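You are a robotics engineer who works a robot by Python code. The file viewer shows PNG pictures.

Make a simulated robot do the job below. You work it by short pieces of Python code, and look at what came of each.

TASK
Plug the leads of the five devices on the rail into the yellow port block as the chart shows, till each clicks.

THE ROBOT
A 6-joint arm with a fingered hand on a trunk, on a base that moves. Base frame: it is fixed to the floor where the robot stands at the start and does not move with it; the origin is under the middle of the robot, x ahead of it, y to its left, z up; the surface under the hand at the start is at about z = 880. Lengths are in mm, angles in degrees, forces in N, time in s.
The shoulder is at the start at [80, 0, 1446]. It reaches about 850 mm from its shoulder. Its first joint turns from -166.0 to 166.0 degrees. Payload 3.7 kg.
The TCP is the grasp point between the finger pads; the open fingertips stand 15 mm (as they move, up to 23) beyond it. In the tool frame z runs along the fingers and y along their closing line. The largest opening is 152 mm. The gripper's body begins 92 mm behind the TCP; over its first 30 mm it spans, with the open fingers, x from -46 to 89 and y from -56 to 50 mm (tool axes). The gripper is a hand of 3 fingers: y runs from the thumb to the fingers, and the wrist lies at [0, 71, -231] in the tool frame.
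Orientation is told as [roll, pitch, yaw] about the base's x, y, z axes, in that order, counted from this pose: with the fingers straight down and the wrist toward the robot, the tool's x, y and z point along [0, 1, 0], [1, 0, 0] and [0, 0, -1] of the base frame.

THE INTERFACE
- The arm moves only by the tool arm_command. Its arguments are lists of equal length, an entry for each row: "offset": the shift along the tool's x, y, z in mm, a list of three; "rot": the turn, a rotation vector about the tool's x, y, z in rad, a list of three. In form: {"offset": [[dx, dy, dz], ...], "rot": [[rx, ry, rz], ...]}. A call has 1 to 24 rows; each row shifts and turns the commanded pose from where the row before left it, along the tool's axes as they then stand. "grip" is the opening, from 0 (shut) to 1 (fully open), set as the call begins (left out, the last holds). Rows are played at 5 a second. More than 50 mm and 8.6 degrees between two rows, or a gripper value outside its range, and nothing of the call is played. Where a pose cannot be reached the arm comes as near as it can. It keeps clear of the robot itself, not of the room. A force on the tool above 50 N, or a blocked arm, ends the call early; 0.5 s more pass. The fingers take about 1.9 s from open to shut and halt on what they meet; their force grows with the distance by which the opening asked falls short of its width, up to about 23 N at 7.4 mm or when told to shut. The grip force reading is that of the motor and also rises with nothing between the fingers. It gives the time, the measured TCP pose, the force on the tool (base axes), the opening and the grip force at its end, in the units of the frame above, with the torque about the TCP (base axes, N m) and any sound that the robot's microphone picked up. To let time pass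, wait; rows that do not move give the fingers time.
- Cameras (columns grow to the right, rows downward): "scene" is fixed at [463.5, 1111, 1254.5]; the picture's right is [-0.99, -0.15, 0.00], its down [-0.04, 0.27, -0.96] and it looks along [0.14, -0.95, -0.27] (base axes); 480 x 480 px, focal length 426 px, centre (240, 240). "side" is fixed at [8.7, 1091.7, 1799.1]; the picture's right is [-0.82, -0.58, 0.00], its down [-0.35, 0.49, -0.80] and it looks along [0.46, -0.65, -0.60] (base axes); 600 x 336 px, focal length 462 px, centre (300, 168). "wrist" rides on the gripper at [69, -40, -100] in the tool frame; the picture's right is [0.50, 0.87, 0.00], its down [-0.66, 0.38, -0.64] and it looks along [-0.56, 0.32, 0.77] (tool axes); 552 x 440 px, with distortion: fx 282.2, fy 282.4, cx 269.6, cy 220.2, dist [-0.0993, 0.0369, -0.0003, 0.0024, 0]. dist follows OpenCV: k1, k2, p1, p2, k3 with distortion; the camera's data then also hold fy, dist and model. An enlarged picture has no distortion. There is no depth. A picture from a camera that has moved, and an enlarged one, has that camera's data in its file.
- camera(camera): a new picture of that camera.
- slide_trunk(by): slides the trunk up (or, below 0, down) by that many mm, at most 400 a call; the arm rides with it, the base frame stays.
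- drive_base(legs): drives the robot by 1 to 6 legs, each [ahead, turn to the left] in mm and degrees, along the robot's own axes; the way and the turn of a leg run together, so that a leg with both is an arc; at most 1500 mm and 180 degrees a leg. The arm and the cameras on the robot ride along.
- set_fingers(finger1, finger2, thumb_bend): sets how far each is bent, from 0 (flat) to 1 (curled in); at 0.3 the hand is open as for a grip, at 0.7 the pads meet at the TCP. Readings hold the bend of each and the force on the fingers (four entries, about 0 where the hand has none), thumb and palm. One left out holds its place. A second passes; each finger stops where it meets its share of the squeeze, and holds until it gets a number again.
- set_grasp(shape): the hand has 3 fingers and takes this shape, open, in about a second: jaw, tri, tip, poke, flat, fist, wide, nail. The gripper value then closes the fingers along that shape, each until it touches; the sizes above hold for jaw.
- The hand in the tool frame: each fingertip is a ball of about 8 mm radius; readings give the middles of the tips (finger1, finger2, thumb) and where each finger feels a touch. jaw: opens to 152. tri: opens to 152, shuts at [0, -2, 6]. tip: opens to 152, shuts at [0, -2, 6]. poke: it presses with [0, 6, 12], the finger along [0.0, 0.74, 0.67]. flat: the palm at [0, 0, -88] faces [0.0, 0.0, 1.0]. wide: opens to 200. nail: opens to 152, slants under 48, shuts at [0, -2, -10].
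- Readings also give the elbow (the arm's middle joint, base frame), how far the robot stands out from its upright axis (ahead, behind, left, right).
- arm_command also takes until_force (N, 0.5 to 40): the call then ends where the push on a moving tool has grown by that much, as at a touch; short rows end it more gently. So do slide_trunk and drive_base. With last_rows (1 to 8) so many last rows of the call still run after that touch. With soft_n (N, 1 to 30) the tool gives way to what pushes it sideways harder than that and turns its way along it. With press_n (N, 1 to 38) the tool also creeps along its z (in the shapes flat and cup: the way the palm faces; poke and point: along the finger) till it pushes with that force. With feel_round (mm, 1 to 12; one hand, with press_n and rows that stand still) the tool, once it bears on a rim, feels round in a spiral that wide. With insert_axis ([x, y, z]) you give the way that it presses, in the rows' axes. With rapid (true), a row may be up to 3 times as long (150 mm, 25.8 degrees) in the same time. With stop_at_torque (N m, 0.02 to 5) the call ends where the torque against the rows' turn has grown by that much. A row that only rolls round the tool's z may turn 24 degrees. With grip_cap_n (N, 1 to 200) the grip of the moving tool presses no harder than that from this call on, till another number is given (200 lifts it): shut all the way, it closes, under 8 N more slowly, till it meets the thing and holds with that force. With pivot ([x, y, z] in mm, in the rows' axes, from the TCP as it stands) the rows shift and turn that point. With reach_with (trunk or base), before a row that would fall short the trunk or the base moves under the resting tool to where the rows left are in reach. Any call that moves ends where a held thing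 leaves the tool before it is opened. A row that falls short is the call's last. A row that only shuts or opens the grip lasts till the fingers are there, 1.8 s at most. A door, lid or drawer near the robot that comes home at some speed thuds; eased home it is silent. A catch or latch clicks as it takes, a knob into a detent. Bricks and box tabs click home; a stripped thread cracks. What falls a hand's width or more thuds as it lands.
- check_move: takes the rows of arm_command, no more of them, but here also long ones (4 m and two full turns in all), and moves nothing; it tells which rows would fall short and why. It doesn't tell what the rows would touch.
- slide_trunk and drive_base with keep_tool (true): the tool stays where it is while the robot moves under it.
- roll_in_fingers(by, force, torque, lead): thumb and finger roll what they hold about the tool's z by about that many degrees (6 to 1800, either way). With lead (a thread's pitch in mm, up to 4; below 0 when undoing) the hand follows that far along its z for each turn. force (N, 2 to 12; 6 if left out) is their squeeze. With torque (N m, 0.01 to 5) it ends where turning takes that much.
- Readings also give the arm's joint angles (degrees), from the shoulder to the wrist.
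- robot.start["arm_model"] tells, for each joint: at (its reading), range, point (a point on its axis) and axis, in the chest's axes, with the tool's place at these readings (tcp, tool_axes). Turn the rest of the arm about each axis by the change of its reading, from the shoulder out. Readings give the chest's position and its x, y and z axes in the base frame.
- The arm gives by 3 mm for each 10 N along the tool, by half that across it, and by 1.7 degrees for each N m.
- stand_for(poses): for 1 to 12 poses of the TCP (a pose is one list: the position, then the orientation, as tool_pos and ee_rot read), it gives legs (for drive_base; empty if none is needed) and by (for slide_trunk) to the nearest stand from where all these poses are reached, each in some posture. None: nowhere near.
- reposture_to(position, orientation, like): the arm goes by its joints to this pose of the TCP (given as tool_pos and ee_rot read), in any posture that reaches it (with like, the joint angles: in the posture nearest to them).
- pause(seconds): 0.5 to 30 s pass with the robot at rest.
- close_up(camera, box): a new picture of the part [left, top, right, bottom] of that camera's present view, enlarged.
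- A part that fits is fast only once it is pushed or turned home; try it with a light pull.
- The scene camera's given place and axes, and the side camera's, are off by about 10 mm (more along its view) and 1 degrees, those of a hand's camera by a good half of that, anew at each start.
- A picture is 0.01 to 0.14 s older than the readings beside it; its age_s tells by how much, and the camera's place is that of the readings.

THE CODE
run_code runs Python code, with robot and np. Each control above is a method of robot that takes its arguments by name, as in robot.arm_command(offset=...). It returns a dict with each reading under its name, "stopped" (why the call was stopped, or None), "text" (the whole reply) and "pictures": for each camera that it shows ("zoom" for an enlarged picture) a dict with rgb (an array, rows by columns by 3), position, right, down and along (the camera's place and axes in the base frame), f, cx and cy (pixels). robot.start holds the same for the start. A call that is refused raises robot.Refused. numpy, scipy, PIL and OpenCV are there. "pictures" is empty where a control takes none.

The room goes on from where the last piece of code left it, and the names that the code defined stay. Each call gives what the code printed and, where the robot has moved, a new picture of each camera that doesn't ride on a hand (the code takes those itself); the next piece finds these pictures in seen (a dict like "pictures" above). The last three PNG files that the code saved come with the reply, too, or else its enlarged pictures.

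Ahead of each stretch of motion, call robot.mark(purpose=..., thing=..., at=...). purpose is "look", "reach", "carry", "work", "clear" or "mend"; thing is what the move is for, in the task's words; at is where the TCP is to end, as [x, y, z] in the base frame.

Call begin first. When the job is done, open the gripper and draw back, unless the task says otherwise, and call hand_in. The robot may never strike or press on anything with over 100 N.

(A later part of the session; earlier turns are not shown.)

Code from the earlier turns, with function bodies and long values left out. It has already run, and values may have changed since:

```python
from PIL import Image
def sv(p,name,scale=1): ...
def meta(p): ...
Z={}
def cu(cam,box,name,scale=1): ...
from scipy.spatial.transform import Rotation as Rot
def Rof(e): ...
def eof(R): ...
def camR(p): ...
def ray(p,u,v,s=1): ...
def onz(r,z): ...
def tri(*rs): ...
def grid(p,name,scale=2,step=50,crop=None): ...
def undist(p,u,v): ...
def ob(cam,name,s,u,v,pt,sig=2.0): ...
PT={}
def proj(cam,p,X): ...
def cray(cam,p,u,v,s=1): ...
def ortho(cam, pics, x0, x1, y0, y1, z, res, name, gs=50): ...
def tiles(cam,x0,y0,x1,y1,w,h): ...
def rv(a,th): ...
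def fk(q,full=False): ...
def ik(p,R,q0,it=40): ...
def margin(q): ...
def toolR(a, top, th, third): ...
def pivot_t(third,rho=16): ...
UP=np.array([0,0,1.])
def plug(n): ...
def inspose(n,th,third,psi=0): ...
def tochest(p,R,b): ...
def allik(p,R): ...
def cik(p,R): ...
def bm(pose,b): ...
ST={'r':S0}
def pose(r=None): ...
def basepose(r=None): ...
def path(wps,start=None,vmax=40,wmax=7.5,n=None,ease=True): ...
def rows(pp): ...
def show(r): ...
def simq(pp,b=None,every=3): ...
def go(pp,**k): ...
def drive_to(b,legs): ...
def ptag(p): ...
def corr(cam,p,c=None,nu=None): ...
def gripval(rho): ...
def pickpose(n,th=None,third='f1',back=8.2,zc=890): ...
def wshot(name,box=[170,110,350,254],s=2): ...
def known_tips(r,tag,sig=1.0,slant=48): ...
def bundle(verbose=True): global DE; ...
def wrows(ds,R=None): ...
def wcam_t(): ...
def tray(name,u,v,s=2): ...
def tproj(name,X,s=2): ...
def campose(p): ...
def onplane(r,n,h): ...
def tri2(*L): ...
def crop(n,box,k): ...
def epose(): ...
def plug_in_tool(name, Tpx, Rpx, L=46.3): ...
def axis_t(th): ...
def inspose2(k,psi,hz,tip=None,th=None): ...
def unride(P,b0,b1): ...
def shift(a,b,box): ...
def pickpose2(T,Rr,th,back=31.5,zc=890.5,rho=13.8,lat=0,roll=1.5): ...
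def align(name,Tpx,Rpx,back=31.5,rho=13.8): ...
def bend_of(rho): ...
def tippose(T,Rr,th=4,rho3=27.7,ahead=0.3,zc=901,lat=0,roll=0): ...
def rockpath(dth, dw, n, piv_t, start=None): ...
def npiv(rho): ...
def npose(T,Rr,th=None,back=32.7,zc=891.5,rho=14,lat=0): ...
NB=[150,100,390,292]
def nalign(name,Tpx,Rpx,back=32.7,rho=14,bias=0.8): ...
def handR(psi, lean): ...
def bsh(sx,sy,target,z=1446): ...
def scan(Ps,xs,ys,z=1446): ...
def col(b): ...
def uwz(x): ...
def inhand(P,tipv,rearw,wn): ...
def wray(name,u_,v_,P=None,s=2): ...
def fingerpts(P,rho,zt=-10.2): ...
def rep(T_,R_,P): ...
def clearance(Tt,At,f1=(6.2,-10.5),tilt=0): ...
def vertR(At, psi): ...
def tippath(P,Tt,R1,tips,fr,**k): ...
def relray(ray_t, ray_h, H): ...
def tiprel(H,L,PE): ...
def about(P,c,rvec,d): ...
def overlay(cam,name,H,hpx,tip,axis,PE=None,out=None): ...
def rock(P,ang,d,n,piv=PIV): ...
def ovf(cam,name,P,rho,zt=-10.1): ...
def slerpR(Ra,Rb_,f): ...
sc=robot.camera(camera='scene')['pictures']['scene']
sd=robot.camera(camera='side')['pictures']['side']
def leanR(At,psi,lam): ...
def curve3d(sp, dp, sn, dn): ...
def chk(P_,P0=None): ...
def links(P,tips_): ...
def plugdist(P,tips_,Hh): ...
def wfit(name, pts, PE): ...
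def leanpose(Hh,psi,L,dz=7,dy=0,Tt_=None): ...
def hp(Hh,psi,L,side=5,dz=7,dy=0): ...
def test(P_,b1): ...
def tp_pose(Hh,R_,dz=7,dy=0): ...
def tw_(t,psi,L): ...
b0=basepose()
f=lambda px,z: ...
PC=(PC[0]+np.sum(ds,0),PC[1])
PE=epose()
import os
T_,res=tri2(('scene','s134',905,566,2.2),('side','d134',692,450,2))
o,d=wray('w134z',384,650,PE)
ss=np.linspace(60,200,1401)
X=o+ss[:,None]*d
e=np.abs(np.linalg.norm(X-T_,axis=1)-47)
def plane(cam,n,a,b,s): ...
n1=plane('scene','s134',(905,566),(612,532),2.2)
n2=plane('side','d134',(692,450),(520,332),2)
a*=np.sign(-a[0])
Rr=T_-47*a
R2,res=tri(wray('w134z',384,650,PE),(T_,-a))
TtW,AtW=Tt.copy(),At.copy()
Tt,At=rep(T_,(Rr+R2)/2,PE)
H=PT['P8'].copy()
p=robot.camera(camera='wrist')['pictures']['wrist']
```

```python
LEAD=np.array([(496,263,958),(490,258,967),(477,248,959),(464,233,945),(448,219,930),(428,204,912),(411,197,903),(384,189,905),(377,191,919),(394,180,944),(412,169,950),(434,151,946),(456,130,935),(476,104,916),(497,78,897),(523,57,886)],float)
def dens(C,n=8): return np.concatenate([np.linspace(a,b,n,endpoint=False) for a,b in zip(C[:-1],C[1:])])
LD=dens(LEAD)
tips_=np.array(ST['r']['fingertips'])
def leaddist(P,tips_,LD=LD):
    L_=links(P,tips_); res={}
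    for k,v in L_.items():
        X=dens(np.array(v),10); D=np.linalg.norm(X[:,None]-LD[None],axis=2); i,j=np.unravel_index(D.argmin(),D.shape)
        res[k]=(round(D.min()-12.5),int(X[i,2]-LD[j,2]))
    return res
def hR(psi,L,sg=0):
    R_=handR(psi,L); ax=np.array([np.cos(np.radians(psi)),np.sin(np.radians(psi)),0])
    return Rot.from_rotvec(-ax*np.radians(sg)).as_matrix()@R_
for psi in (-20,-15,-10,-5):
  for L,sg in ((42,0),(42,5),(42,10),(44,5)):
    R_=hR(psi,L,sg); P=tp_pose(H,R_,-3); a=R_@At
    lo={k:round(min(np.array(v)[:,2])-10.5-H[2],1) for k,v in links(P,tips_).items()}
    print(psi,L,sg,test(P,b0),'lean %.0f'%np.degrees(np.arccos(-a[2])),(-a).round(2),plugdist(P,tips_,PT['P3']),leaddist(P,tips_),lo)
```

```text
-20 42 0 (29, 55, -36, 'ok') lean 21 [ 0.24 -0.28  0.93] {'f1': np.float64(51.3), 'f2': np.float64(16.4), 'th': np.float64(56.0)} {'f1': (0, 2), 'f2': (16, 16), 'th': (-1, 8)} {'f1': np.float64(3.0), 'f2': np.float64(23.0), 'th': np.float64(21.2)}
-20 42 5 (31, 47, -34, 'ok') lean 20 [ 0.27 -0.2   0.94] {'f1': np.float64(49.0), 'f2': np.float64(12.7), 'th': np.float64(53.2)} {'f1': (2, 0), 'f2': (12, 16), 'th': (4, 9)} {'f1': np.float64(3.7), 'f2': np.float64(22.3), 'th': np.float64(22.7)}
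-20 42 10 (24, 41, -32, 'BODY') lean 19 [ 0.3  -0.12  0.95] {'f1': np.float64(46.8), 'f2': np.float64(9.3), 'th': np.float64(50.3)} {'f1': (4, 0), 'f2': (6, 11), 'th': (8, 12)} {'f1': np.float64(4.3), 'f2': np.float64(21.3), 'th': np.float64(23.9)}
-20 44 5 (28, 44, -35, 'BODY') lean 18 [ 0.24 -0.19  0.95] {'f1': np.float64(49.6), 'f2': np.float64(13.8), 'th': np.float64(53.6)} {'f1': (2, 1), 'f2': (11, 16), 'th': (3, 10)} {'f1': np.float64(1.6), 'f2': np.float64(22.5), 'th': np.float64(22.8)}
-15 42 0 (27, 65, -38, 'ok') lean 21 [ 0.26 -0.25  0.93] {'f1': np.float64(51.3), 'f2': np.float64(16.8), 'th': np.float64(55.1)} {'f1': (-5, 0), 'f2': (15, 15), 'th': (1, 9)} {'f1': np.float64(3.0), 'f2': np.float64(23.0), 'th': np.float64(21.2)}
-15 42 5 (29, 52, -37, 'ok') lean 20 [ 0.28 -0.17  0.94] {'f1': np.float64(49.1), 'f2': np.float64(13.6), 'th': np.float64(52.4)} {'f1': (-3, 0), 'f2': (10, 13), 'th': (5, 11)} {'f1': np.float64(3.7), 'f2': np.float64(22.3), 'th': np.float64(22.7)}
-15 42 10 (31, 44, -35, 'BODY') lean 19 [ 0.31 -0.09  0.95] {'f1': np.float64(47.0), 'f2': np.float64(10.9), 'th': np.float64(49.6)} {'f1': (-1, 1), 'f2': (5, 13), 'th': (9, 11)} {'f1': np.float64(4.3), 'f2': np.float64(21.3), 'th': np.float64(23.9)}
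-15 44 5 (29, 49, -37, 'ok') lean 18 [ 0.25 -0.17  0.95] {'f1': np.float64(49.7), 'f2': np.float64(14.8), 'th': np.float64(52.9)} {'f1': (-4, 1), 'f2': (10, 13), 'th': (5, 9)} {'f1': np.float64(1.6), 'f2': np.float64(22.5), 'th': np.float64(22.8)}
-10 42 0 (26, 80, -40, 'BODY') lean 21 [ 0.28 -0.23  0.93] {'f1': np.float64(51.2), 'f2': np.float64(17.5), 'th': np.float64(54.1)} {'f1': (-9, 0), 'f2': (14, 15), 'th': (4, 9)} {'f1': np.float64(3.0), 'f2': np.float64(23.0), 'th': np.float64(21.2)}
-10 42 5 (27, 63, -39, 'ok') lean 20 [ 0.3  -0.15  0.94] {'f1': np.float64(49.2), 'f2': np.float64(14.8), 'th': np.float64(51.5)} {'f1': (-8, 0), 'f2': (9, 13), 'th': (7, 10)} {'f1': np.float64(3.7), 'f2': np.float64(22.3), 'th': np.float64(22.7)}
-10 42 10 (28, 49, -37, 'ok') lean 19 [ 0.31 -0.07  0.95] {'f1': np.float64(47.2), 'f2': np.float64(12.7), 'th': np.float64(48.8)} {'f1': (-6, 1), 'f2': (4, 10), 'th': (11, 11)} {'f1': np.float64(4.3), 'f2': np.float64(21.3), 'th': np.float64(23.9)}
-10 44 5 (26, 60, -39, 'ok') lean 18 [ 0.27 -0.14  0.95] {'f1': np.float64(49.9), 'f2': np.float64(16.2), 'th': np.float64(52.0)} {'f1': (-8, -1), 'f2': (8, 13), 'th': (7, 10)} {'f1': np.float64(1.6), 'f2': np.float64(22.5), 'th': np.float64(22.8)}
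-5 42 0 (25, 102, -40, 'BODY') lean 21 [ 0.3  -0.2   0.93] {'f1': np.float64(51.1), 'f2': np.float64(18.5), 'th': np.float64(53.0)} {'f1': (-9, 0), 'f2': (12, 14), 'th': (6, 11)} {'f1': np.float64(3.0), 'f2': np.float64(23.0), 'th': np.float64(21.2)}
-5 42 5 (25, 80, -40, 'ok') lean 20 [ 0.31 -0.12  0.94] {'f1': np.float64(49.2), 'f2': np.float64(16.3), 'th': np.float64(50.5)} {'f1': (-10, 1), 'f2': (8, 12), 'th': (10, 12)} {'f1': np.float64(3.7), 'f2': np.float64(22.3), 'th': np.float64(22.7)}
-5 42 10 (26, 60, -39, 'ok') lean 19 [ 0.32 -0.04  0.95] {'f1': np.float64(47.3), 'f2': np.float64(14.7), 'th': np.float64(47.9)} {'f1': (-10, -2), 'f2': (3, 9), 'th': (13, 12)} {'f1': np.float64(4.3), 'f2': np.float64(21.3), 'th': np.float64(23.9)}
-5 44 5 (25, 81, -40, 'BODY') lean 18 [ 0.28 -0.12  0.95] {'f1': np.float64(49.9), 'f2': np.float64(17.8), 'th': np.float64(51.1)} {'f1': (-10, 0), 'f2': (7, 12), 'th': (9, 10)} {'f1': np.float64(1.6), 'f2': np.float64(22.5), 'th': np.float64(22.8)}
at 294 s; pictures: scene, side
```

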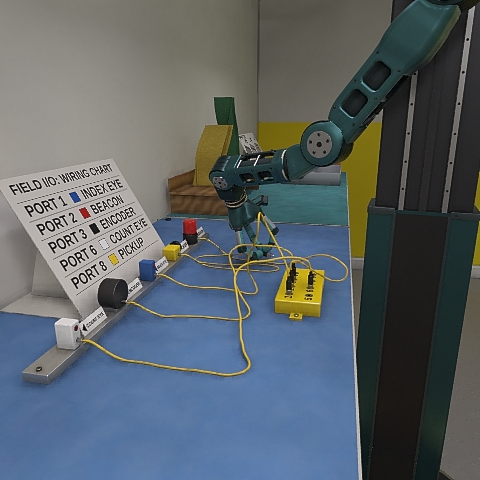

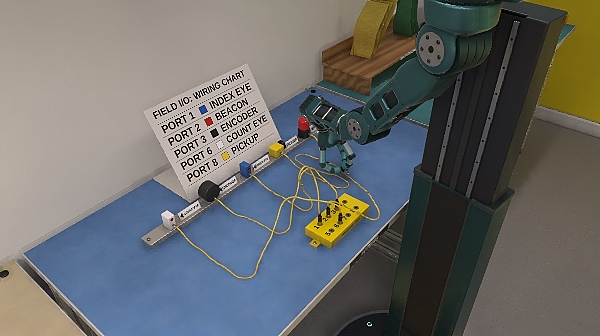

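```python
b0=basepose(); print(b0)
PIV=np.array([-7.6,-3,-3.2])
def final_pose(R_,rock=6,sh=9.8):
    P=tp_pose(H,R_,-1.5); a=R_@At; l=-a.copy(); l[2]=0; l/=np.linalg.norm(l)
    c=P[0]+P[1]@(Tt-34.9*At); ax=np.cross(l,UP)   # turning about ax brings the rear toward plumb
    return about(P,c,ax*rock,-l*sh-UP*3)
Pf=final_pose(hR(-15,42,8)); print(Pf[0],Pf[1]@At)
hd=np.array([np.cos(np.radians(b0[2])),np.sin(np.radians(b0[2]))])
for dd in (-120,-80,-40,0,40):
    for dz in (0,60):
        b1=np.array(b0,float)+np.r_[hd*dd,0,dz]
        print(dd,dz,[test(final_pose(hR(psi,42,8)),b1) for psi in (-22,-15,-8)],test((H+[1,0,17],handR(3,0)),b1))
```

```text
(230.8, 192.9, 78.3, 1477.6)
[447.77 181.93 929.48] [-0.2   0.09 -0.97]
-120 0 [(-7, 11, -14, 'LIM'), (-3, 8, -18, 'BODY'), (2, 6, -22, 'BODY')] (21, 52, -14, 'ok')
-120 60 [(-1, 11, -9, 'ok'), (3, 8, -13, 'ok'), (7, 6, -17, 'BODY')] (31, 52, -14, 'ok')
-80 0 [(-4, 14, -21, 'BODY'), (0, 11, -24, 'BODY'), (5, 9, -28, 'BODY')] (27, 62, -18, 'ok')
-80 60 [(2, 14, -15, 'ok'), (5, 11, -19, 'BODY'), (10, 9, -23, 'BODY')] (37, 62, -17, 'ok')
-40 0 [(1, 19, -26, 'BODY'), (6, 16, -30, 'BODY'), (11, 14, -34, 'BODY')] (26, 73, -20, 'ok')
-40 60 [(6, 19, -21, 'BODY'), (10, 16, -25, 'BODY'), (15, 14, -28, 'BODY')] (39, 73, -20, 'ok')
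0 0 [(11, 28, -32, 'BODY'), (18, 28, -36, 'BODY'), (26, 35, -39, 'BODY')] (25, 87, -22, 'ok')
0 60 [(15, 28, -26, 'BODY'), (21, 28, -30, 'BODY'), (32, 35, -33, 'BODY')] (39, 87, -21, 'ok')
40 0 [(29, 51, -36, 'BODY'), (26, 74, -39, 'BODY'), (18, 134, -40, 'BODY')] (26, 100, -21, 'ok')
40 60 [(34, 51, -30, 'BODY'), (32, 74, -33, 'BODY'), (6, 134, -33, 'BODY')] (36, 100, -20, 'ok')
at 294 s; pictures: scene, side
```

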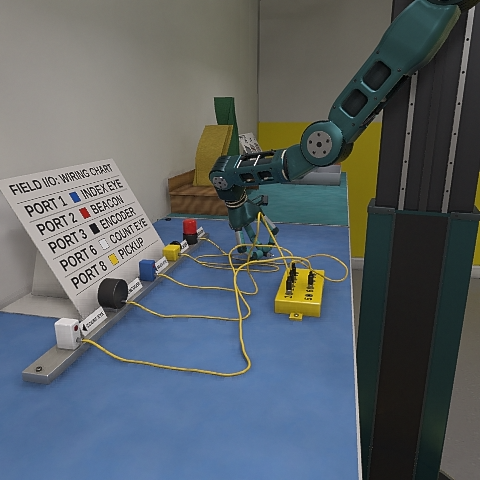

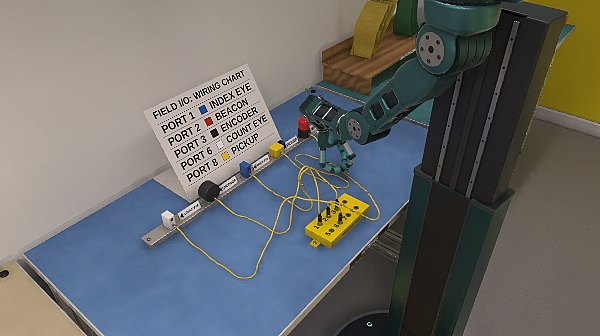

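```python
import linecache
fn=plugdist.__code__.co_filename; print(fn, hR.__code__.co_filename)
mine=[k for k in linecache.cache if k[:4]==fn[:4]]
print(len(mine))
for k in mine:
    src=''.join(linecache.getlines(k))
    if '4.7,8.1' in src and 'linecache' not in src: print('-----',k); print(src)
```

```text
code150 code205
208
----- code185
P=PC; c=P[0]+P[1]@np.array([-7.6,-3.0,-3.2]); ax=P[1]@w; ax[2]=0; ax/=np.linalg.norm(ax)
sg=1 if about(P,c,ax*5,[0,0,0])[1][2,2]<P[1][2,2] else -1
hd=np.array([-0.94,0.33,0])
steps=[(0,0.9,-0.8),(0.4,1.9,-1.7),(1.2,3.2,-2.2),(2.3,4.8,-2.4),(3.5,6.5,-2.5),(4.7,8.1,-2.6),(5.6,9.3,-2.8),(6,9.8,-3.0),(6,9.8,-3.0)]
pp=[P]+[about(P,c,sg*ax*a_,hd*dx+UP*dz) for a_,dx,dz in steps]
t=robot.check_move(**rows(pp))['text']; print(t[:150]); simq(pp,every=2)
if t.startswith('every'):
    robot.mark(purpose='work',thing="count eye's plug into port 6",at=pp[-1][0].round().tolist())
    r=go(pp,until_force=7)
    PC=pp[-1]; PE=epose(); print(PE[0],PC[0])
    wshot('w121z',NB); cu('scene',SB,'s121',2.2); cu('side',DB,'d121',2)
at 294 s; pictures: none, as the robot has not moved
```

```python
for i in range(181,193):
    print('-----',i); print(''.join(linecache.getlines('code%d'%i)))
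for psi in (-22,-18,-15,-12):
    for L,sg in ((42,5),(41,8),(40,10),(42,8)):
        R_=hR(psi,L,sg)
        print(psi,L,sg,test(tp_pose(H,R_,7),b0),test(tp_pose(H,R_,-1.5),b0),test(final_pose(R_,-1.2,3.2),b0),test(final_pose(R_,-6),b0),leaddist(tp_pose(H,R_,-2),tips_)['f1'])
```

```text
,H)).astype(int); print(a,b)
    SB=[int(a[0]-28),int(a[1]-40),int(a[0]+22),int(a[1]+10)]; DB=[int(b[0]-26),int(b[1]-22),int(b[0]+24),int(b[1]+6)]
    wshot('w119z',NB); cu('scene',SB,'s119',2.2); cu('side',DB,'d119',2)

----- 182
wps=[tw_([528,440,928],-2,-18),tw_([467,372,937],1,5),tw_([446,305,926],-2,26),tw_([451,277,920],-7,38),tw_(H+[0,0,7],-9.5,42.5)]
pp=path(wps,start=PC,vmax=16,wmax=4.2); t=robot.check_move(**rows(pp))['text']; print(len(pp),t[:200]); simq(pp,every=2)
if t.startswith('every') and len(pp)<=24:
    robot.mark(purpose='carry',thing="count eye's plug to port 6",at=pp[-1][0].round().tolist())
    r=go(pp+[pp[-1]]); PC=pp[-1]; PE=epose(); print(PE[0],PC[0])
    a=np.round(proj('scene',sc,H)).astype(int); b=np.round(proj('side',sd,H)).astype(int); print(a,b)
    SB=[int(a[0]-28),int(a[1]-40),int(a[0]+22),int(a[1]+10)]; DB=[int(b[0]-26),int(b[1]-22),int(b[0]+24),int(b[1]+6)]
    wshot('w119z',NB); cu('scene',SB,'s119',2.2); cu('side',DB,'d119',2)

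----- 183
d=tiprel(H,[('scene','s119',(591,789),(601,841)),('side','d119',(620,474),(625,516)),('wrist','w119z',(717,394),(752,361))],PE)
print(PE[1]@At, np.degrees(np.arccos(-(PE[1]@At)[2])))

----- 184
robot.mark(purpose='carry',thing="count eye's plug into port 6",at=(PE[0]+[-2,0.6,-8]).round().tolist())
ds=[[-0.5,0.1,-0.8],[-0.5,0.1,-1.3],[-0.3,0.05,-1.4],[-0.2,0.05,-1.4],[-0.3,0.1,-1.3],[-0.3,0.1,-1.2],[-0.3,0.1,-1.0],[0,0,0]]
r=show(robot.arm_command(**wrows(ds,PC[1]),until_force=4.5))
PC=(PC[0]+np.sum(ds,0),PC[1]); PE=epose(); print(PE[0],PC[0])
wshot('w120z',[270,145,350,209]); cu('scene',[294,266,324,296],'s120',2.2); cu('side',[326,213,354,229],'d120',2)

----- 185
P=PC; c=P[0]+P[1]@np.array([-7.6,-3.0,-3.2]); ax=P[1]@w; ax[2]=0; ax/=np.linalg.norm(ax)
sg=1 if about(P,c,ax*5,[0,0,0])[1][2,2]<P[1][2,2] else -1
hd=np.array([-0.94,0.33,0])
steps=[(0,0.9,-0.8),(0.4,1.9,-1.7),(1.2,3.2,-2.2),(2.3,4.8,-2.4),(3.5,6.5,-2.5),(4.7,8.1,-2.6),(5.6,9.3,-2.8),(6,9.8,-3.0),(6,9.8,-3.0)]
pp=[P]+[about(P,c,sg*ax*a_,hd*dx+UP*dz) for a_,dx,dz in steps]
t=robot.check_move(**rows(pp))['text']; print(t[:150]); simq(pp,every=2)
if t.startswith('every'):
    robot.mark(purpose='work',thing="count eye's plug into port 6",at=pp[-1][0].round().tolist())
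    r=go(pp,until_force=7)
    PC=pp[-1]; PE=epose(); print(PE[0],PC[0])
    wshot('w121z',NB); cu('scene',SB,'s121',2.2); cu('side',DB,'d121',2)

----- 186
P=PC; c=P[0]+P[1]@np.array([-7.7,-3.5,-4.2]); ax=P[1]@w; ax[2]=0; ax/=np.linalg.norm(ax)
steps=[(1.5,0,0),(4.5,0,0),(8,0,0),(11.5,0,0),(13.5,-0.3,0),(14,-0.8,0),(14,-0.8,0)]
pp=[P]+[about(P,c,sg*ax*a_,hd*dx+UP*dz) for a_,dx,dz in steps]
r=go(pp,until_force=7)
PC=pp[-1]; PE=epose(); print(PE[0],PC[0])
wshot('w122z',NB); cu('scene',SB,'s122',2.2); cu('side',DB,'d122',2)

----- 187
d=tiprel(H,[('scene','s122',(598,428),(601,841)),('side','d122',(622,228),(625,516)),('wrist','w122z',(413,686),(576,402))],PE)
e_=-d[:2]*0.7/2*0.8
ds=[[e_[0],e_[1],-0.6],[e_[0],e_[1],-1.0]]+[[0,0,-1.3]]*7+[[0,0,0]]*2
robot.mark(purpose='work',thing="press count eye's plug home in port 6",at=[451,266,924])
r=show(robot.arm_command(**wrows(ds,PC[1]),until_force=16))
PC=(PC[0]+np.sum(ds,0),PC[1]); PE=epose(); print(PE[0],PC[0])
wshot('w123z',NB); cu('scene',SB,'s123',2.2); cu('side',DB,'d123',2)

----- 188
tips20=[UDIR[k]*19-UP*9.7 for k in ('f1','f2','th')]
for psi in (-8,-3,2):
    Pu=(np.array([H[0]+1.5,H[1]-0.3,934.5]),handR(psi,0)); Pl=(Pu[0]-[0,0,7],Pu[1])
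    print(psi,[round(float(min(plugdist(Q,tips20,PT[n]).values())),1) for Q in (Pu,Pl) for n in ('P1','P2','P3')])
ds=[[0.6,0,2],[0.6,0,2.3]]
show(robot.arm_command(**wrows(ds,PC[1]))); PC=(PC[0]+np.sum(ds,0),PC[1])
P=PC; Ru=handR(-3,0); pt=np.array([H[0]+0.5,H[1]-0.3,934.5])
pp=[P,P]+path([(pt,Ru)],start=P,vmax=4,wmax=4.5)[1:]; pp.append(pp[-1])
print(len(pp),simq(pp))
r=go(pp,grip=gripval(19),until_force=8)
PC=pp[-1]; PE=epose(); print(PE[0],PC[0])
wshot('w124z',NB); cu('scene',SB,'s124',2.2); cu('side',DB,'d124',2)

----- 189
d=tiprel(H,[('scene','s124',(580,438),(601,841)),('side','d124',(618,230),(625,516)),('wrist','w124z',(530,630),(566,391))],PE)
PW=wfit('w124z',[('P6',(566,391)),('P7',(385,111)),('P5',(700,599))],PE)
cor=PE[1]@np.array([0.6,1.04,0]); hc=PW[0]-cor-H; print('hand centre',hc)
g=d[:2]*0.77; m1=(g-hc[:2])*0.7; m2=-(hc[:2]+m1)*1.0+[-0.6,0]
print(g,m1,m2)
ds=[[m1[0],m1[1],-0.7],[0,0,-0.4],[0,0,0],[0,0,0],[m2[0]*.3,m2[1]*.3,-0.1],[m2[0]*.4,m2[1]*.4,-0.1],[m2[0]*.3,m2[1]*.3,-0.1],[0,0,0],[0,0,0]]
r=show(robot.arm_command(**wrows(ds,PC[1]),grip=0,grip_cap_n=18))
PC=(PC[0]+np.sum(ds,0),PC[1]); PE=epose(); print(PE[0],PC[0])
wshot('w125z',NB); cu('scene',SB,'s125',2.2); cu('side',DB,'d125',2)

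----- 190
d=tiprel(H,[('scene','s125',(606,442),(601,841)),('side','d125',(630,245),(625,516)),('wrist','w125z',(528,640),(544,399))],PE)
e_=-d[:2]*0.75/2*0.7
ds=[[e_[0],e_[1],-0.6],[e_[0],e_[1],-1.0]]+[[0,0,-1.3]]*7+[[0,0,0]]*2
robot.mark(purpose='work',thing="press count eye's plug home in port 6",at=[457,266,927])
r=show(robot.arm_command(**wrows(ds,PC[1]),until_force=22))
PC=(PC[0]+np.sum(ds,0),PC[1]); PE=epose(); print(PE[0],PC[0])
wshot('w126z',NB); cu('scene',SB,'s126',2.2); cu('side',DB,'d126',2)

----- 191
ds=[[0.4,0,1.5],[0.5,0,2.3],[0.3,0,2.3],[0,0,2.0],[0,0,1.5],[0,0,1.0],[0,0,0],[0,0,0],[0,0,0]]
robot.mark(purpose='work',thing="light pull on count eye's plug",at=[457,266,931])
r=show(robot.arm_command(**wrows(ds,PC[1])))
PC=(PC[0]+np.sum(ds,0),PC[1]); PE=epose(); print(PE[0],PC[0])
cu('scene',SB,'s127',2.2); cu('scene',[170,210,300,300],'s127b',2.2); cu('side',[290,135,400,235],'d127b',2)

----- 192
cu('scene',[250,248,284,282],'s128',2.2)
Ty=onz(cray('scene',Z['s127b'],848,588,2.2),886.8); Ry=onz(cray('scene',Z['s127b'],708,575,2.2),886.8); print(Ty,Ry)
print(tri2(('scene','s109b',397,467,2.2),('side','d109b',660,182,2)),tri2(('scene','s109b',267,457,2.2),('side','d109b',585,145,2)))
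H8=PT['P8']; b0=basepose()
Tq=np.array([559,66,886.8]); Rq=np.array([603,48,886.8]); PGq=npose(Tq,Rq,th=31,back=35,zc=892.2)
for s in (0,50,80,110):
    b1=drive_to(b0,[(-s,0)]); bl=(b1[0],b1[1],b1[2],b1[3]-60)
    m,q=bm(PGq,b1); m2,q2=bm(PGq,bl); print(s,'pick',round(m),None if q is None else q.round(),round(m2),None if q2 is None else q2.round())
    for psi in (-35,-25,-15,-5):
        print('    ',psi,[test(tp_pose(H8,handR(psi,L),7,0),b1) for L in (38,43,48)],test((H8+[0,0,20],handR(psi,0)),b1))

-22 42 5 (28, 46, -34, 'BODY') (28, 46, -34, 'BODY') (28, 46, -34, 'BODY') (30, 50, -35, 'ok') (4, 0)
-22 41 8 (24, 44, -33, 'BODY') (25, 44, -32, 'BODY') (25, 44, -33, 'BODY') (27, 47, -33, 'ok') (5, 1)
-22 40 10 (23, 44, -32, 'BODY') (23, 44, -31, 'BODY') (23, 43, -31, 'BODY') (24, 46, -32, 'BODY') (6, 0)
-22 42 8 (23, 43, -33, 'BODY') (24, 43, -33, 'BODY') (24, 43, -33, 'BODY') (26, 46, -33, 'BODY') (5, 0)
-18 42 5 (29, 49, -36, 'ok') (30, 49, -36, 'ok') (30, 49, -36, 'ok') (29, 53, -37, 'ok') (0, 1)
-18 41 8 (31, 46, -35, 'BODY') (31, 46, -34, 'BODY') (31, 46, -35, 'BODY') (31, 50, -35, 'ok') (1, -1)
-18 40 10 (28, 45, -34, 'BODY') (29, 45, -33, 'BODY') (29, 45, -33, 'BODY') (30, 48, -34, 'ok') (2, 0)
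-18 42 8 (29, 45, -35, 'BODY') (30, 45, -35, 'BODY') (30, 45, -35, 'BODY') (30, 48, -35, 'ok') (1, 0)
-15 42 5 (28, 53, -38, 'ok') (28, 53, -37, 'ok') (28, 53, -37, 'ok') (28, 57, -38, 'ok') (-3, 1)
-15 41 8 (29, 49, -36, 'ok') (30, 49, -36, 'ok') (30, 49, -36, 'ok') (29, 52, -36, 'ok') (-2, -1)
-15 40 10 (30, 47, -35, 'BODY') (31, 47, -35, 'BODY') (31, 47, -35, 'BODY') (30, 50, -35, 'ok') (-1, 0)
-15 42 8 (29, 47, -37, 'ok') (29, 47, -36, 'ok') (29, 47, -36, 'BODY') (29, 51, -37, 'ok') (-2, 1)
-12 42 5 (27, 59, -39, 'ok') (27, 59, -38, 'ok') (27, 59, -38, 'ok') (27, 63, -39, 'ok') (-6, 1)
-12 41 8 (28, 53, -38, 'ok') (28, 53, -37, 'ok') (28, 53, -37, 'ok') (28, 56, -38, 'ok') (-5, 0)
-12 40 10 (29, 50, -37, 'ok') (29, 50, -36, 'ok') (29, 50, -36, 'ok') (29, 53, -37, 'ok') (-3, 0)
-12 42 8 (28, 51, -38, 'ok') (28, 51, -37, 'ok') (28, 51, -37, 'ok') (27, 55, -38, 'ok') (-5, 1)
at 294 s; pictures: scene, side
```

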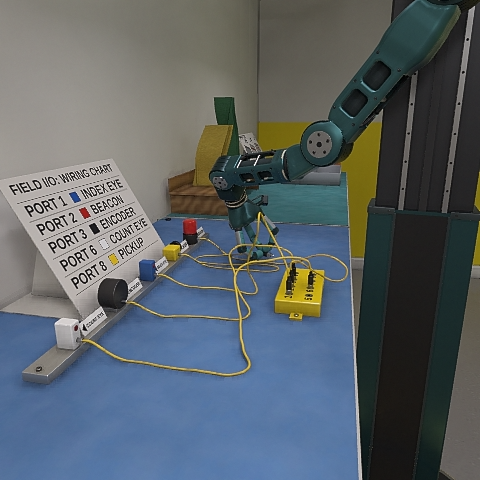

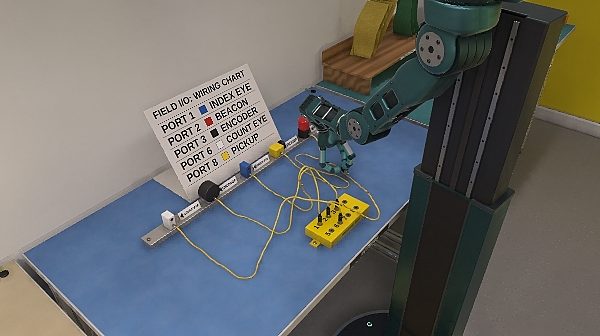

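```python
def tw2(t,psi,L,sg=0): R_=hR(psi,L,sg); return (np.array(t,float)-R_@Tt,R_)
ENC=dens(np.array([(493.5,223,948),(497,221,970),(520,210,980),(560,192,982),(600,172,980),(612,167,965),(615,165,930)],float))
wps=[tw2([538,80,936],-8,-20,0),tw2([503,126,962],-12,3,1),tw2([467,172,955],-16,27,3),tw2([455,183.5,934],-16,38,4.5),tw2(H+[0.5,-0.3,7],-15.5,42,5)]
pp=path(wps,start=PC,vmax=16,wmax=4.2); t=robot.check_move(**rows(pp))['text']; print(len(pp),t[:200]); simq(pp,every=2)
for i,P in enumerate(pp):
    tp=P[0]+P[1]@Tt
    print(i,tp.round(),leaddist(P,tips_),round(np.linalg.norm(LD-tp,axis=1).min()),min(v[0] for v in leaddist(P,tips_,ENC).values()),min(plugdist(P,tips_,PT['P3']).values()))
```

```text
23 every row is in reach
fingertips at the last pose, as now bent (base frame): [[446.0, 182.0, 947.0], [463.0, 195.0, 953.0], [453.0, 171.0, 952.0]]
    0 [570.34  45.48 909.16] 33 [ 101   30   51  -35  -81 -139]
    2 [566.78  54.35 923.26] 30 [ 101   24   66  -34  -85 -142]
    4 [559.06  68.94 942.07] 27 [ 100   16   84  -32  -88 -142]
    6 [548.29  83.23 957.13] 26 [ 100    9   98  -31  -89 -141]
    8 [535.24  97.36 969.63] 27 [  99    2  109  -31  -88 -137]
    10 [521.85 111.49 975.59] 29 [  98   -5  118  -31  -84 -132]
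    12 [508.71 126.38 975.72] 24 [  95  -13  123  -34  -78 -124]
    14 [495.09 141.76 975.75] 20 [  91  -21  127  -39  -72 -113]
    16 [482.11 155.58 975.77] 19 [ 84 -28 128 -47 -67 -97]
    18 [470.7  166.31 972.55] 21 [ 75 -34 126 -59 -65 -78]
    20 [460.83 174.2  956.75] 28 [ 62 -37 119 -71 -69 -56]
    22 [455.99 176.93 940.99] 28 [ 54 -38 112 -76 -74 -44]
0 [548.  58. 909.] {'f1': (51, 46), 'f2': (58, 25), 'th': (58, 27)} 36 66 99
1 [547.  61. 913.] {'f1': (53, 49), 'f2': (59, 30), 'th': (58, 32)} 37 63 99
2 [544.  67. 921.] {'f1': (57, 54), 'f2': (62, 40), 'th': (60, 42)} 42 58 99
3 [541.  74. 930.] {'f1': (62, 61), 'f2': (67, 51), 'th': (63, 53)} 50 51 99
4 [537.  81. 937.] {'f1': (67, 68), 'f2': (72, 60), 'th': (66, 62)} 55 45 99
5 [533.  89. 943.] {'f1': (70, 66), 'f2': (77, 67), 'th': (70, 70)} 58 41 99
6 [528.  96. 949.] {'f1': (70, 67), 'f2': (82, 73), 'th': (75, 77)} 59 37 99
7 [522. 103. 955.] {'f1': (69, 65), 'f2': (83, 63), 'th': (78, 80)} 60 36 99
8 [516. 110. 959.] {'f1': (67, 65), 'f2': (83, 64), 'th': (78, 70)} 59 37 99
9 [510. 117. 962.] {'f1': (64, 60), 'f2': (82, 62), 'th': (77, 70)} 57 37 99
10 [504. 124. 962.] {'f1': (59, 58), 'f2': (79, 60), 'th': (73, 65)} 54 36 93.0
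11 [499. 131. 961.] {'f1': (52, 54), 'f2': (74, 55), 'th': (69, 63)} 49 34 84.5
12 [493. 139. 960.] {'f1': (47, 53), 'f2': (70, 51), 'th': (64, 59)} 46 32 75.7
13 [487. 147. 959.] {'f1': (42, 48), 'f2': (66, 51), 'th': (58, 54)} 43 29 67.1
14 [482. 154. 958.] {'f1': (36, 44), 'f2': (64, 52), 'th': (54, 52)} 42 26 59.2
15 [476. 161. 957.] {'f1': (32, 40), 'f2': (62, 48), 'th': (50, 51)} 41 23 52.3
16 [471. 167. 956.] {'f1': (29, 38), 'f2': (60, 45), 'th': (47, 49)} 40 21 46.8
17 [467. 172. 955.] {'f1': (25, 34), 'f2': (58, 37), 'th': (45, 46)} 40 21 42.9
18 [462. 177. 951.] {'f1': (19, 27), 'f2': (50, 36), 'th': (40, 40)} 39 20 37.7
19 [458. 181. 943.] {'f1': (11, 16), 'f2': (40, 31), 'th': (32, 32)} 39 16 30.3
20 [455. 184. 934.] {'f1': (4, 11), 'f2': (31, 26), 'th': (24, 23)} 35 14 23.5
21 [453. 185. 924.] {'f1': (0, 1), 'f2': (22, 22), 'th': (16, 17)} 30 15 18.1
22 [451. 186. 917.] {'f1': (-2, 3), 'f2': (17, 18), 'th': (11, 14)} 29 16 16.1
at 294 s; pictures: scene, side
```

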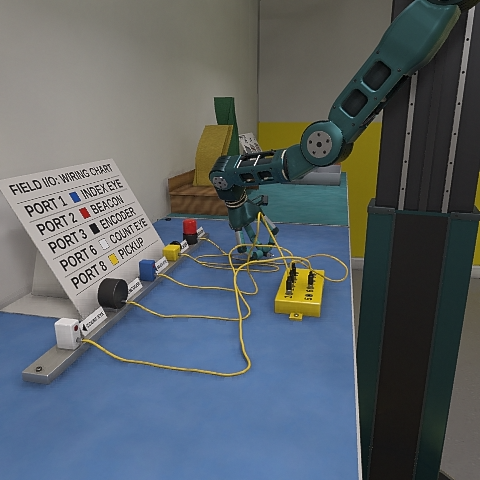

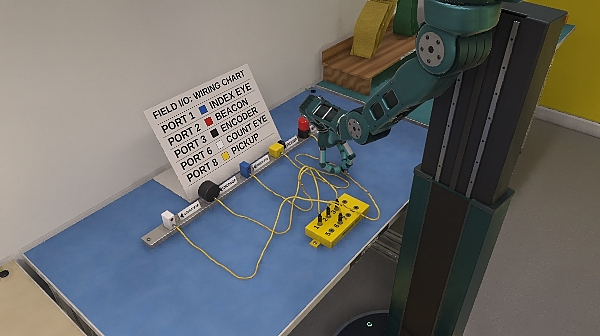

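```python
robot.mark(purpose='carry',thing="pickup's plug to port 8",at=pp[-1][0].round().tolist())
r=go(pp+[pp[-1]]); PC=pp[-1]; PE=epose(); print(PE[0],PC[0])
a=np.round(proj('scene',sc,H)).astype(int); b=np.round(proj('side',sd,H)).astype(int); print(a,b)
SB=[int(a[0]-28),int(a[1]-40),int(a[0]+22),int(a[1]+10)]; DB=[int(b[0]-26),int(b[1]-22),int(b[0]+24),int(b[1]+6)]
wshot('w136z',NB); cu('scene',SB,'s136',2.2); cu('side',DB,'d136',2)
```

```text
t 298.9 pos [457.3, 178.8, 941.2] rot [-35.6, 24.1, 98.3] F [0.1, 0.0, 1.1] T [0.03, 0.0, -0.01] stopped: None
  open 8.7 bend [0.77, 0.71, 0.61] ff [0.0, 8.0, 0.0, 0.0, 11.6, 0.0] tips [[4.4, 2.5, -13.0], [-16.0, 8.9, -9.9], [-0.5, -11.3, -10.5]] q [52.1, -37.2, 0.0, 111.8, -75.1, -76.0, -44.2] base [228.2, 194.5, 78.3] 1477.6
  >> touch: [-, [-14.1, 2.2, -2.5], [-2.6, -5.9, -3.7]]
  >> joints allow a turn about the tool's z of: [300.0, -40.0]
[458.32 178.9  941.46] [455.99 176.93 940.99]
[313 274] [356 208]
at 299 s; pictures: scene, side, w136z.png, s136.png, d136.png
```

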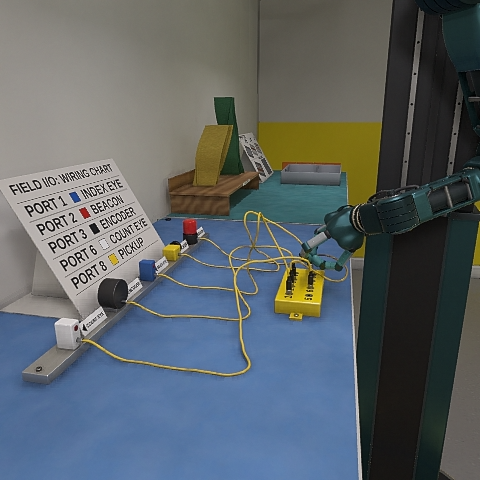

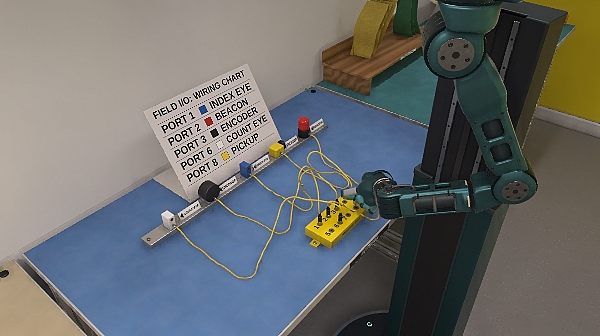

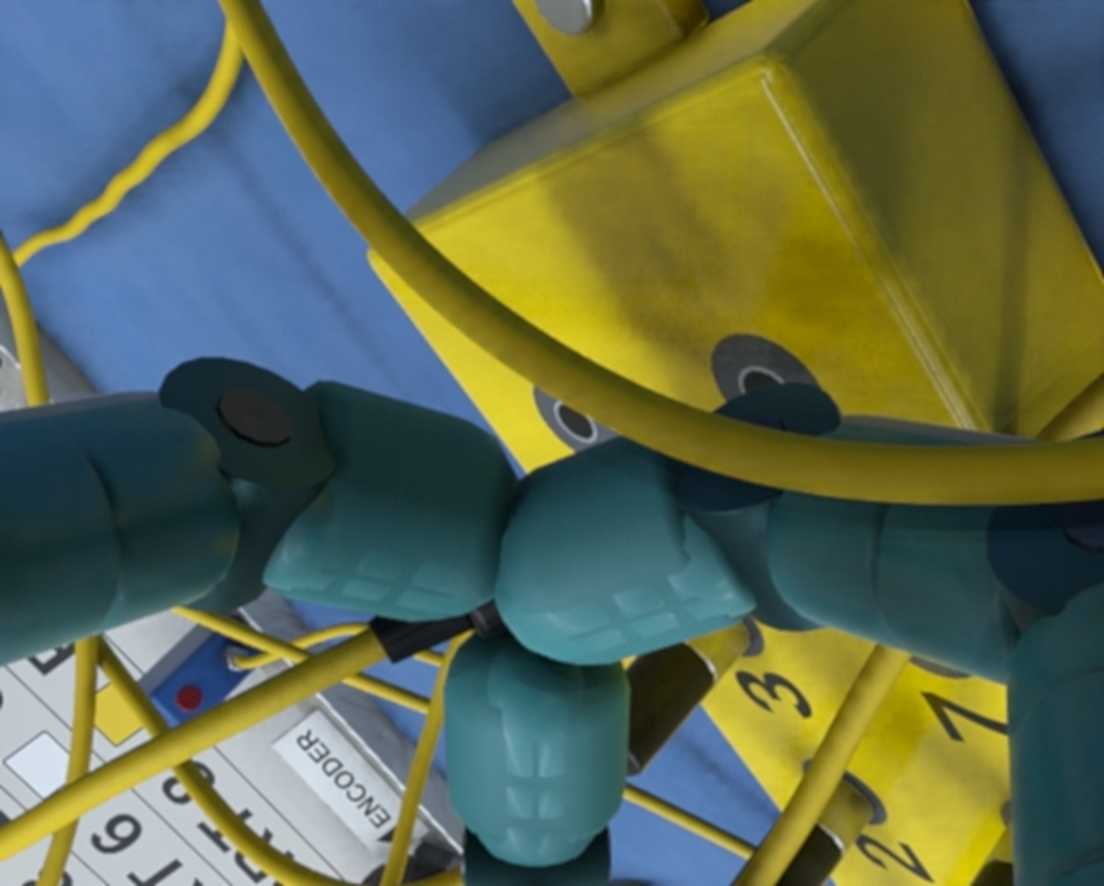

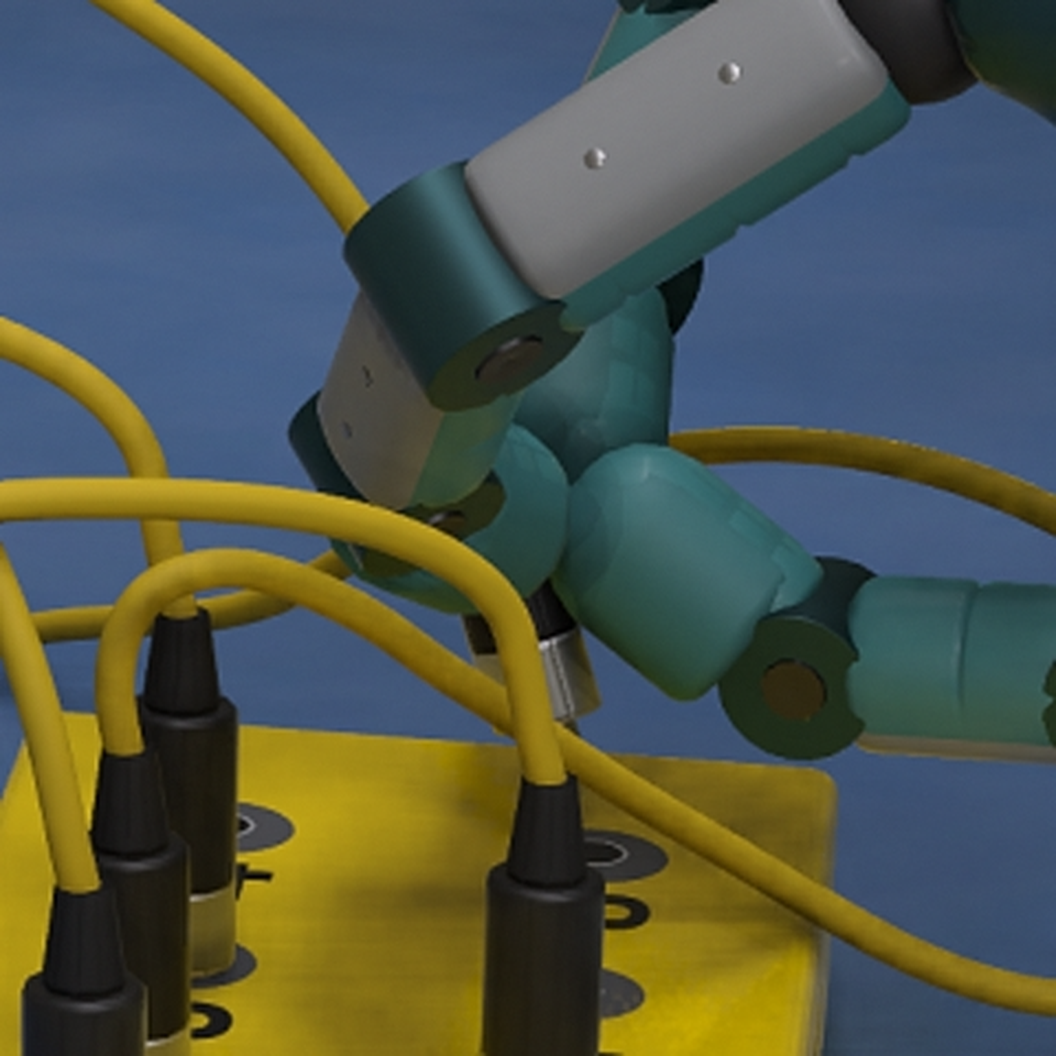

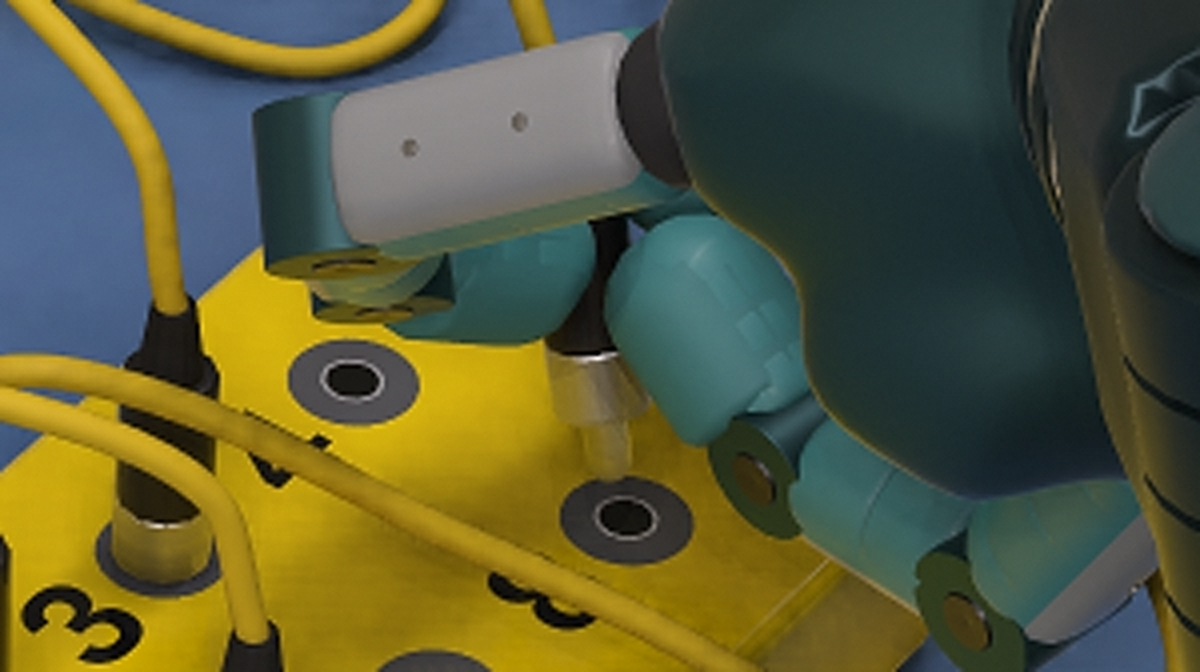

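```python
Cf,res=tri2(('scene','s134',815,557,2.2),('side','d134',651,424,2)); print('pin len',np.linalg.norm(Cf-T_),res)
Cb,res=tri2(('scene','s134',722,549,2.2),('side','d134',606,391,2)); print('collar+pin',np.linalg.norm(Cb-T_),res)
d=tiprel(H,[('scene','s136',(575,803),(600,853)),('side','d136',(612,479),(626,518))],PE)
PW=wfit('w136z',[('P4',(574,421)),('P8',(762,386))],PE)
print('by hand pose',PW[0]+PW[1]@Tt-H, PE[0]+PE[1]@Tt-H, PE[1]@At)
im=Image.open('d136.png').crop((500,300,740,600)).resize((960,1200),Image.LANCZOS); im.save('c1.png')
im=Image.open('s136.png').crop((430,570,700,900)).resize((1080,1320),Image.LANCZOS); im.save('c2.png')
```

```text
pin len 9.421737960105707 [np.float64(0.2372438308280713), np.float64(0.23724383082813402)]
collar+pin 19.79721152981773 [np.float64(0.40390261026754604), np.float64(0.403902610267579)]
tip-hole [ 2.61 -0.06  5.27] res [0.35 0.35]
shift [-3.    0.16 -0.46] res [-0.2 -1.2  0.2  1. ]
by hand pose [-0.2   1.85  7.02] [2.8  1.68 7.48] [-0.29  0.18 -0.94]
at 299 s; pictures: c1.png, c2.png
```

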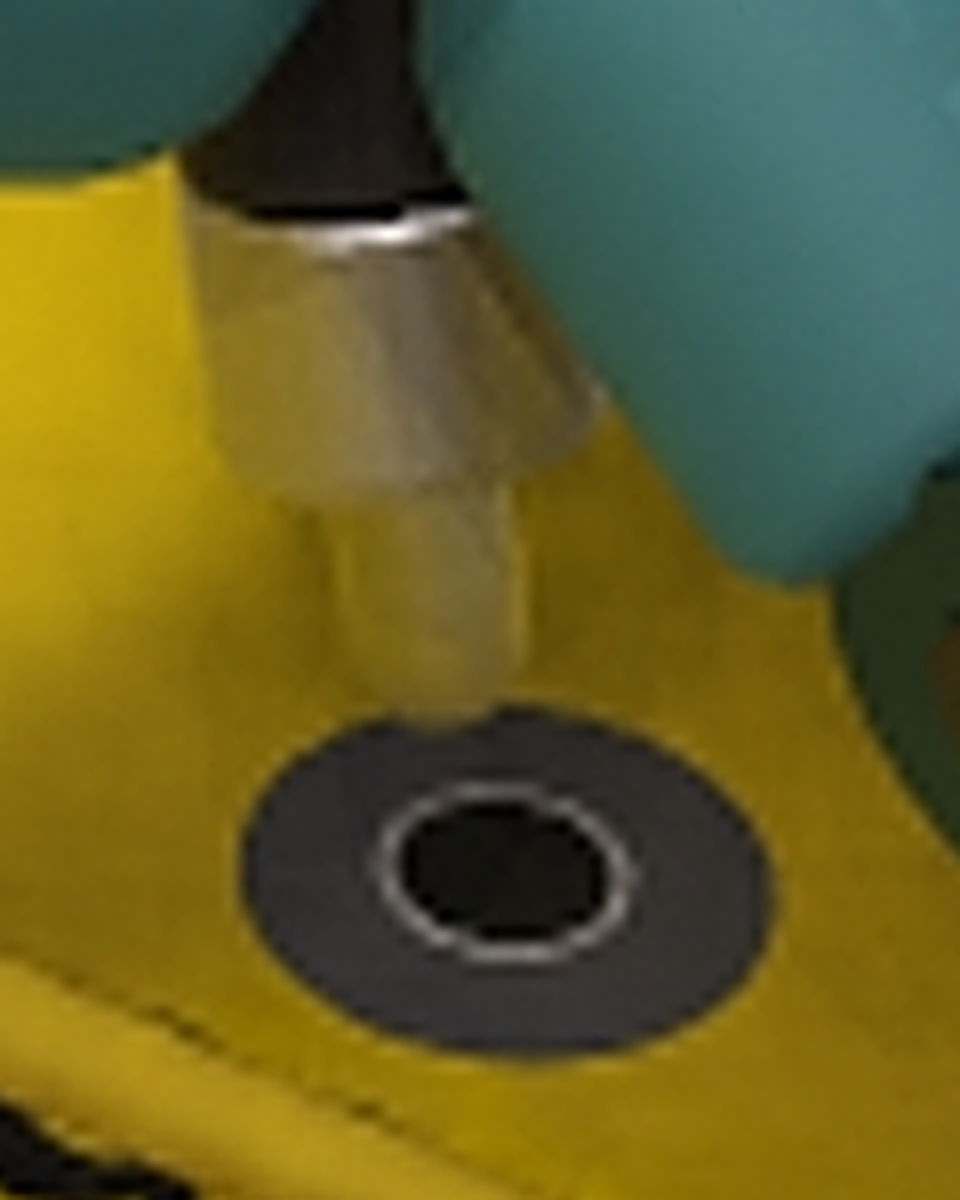

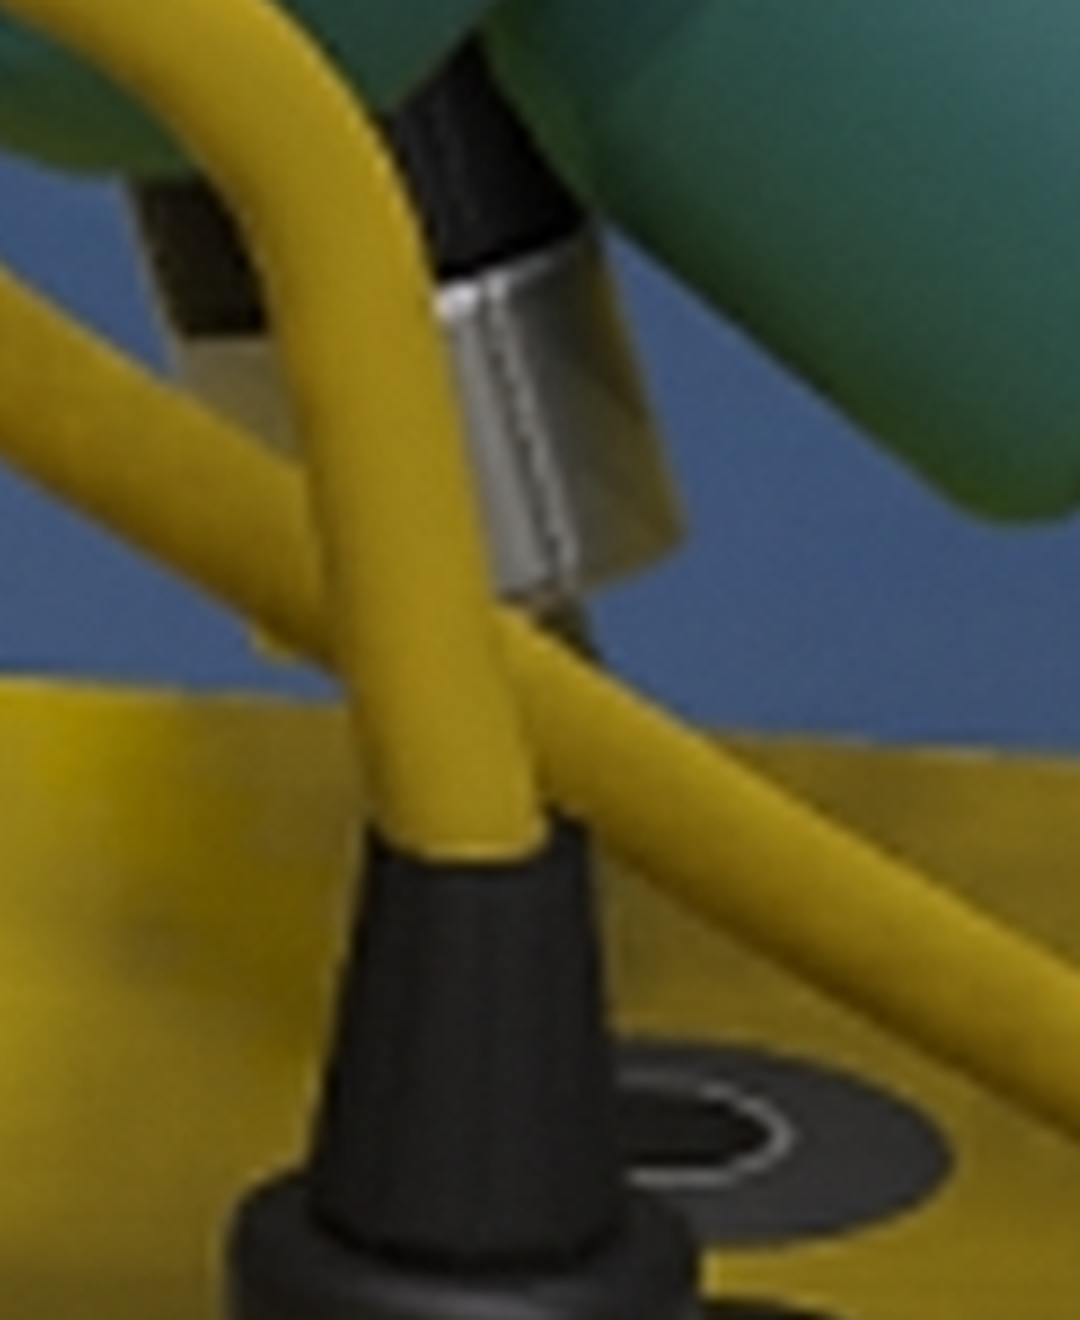

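```python
d=tiprel(H,[('scene','s136',(571,799.6),(595,852)),('side','d136',(611.7,475),(626.3,518))],PE)
d2=tiprel(H,[('scene','s136',(548.6,718),(595,852)),('side','d136',(602.5,404.5),(626.3,518))],PE)
d3=tiprel(H,[('scene','s136',(527.3,640.3),(595,852)),('side','d136',(593.7,337.5),(626.3,518)),],PE)
d4=tiprel(H,[('scene','s136',(548.6,718),(595,852)),('side','d136',(602.5,404.5),(626.3,518))],PE)
a=d-d3; print(a/np.linalg.norm(a))
print(tproj('w136z',(H+d-47*a/np.linalg.norm(a)-PW[0])@PW[1]))
```

```text
tip-hole [ 2.64 -0.09  5.66] res [0.18 0.18]
tip-hole [ 5.42 -1.53 14.32] res [0.1 0.1]
tip-hole [ 8.05 -2.86 22.57] res [0.04 0.04]
tip-hole [ 5.42 -1.53 14.32] res [0.1 0.1]
[-0.3   0.15 -0.94]
[381.41 639.3 ]
at 299 s; pictures: none, as the robot has not moved
```

```python
At=PE[1].T@(a/np.linalg.norm(a)); Tt=PW[1].T@(H+d-PW[0]); print(uwz(Tt),uwz(At))
ds=[[-0.9,0.0,-0.6],[-0.9,0.05,-1.1],[-0.6,0.1,-1.3],[-0.4,0.1,-1.3],[-0.3,0.1,-1.2],[-0.3,0.1,-1.1],[-0.25,0.1,-0.9],[0,0,0]]
print(np.sum(ds,0))
robot.mark(purpose='carry',thing="pickup's plug into port 8",at=(PE[0]+np.sum(ds,0)).round().tolist())
r=show(robot.arm_command(**wrows(ds,PC[1]),until_force=4.5))
PE0=PE; PC=(PC[0]+np.sum(ds,0),PC[1]); PE=epose(); print(PE[0],PC[0],PE[0]-PE0[0])
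wshot('w137z',NB); cu('scene',SB,'s137',2.2); cu('side',DB,'d137',2)
```

```text
[18.8   8.17 15.74] [0.87 0.15 0.47]
[-3.65  0.55 -7.5 ]
t 300.7 pos [453.7, 180.1, 932.9] rot [-35.6, 24.6, 98.4] F [0.9, 0.1, 1.7] T [0.02, 0.02, 0.02] stopped: None
  open 7.7 bend [0.77, 0.71, 0.61] ff [0.0, 8.6, 0.0, 0.1, 11.4, 0.0] tips [[4.4, 2.5, -13.0], [-16.0, 8.9, -9.9], [0.4, -10.9, -9.6]] q [49.5, -37.0, 0.0, 110.0, -75.3, -78.1, -42.0] base [228.2, 194.5, 78.3] 1477.6
  >> touch: [-, [-12.9, 2.1, -1.5], [-2.6, -6.1, -3.1]]
  >> joints allow a turn about the tool's z of: [300.0, -40.0]
[454.31 179.76 933.55] [452.34 177.48 933.49] [-4.01  0.86 -7.9 ]
at 301 s; pictures: scene, side, w137z.png, s137.png, d137.png
```

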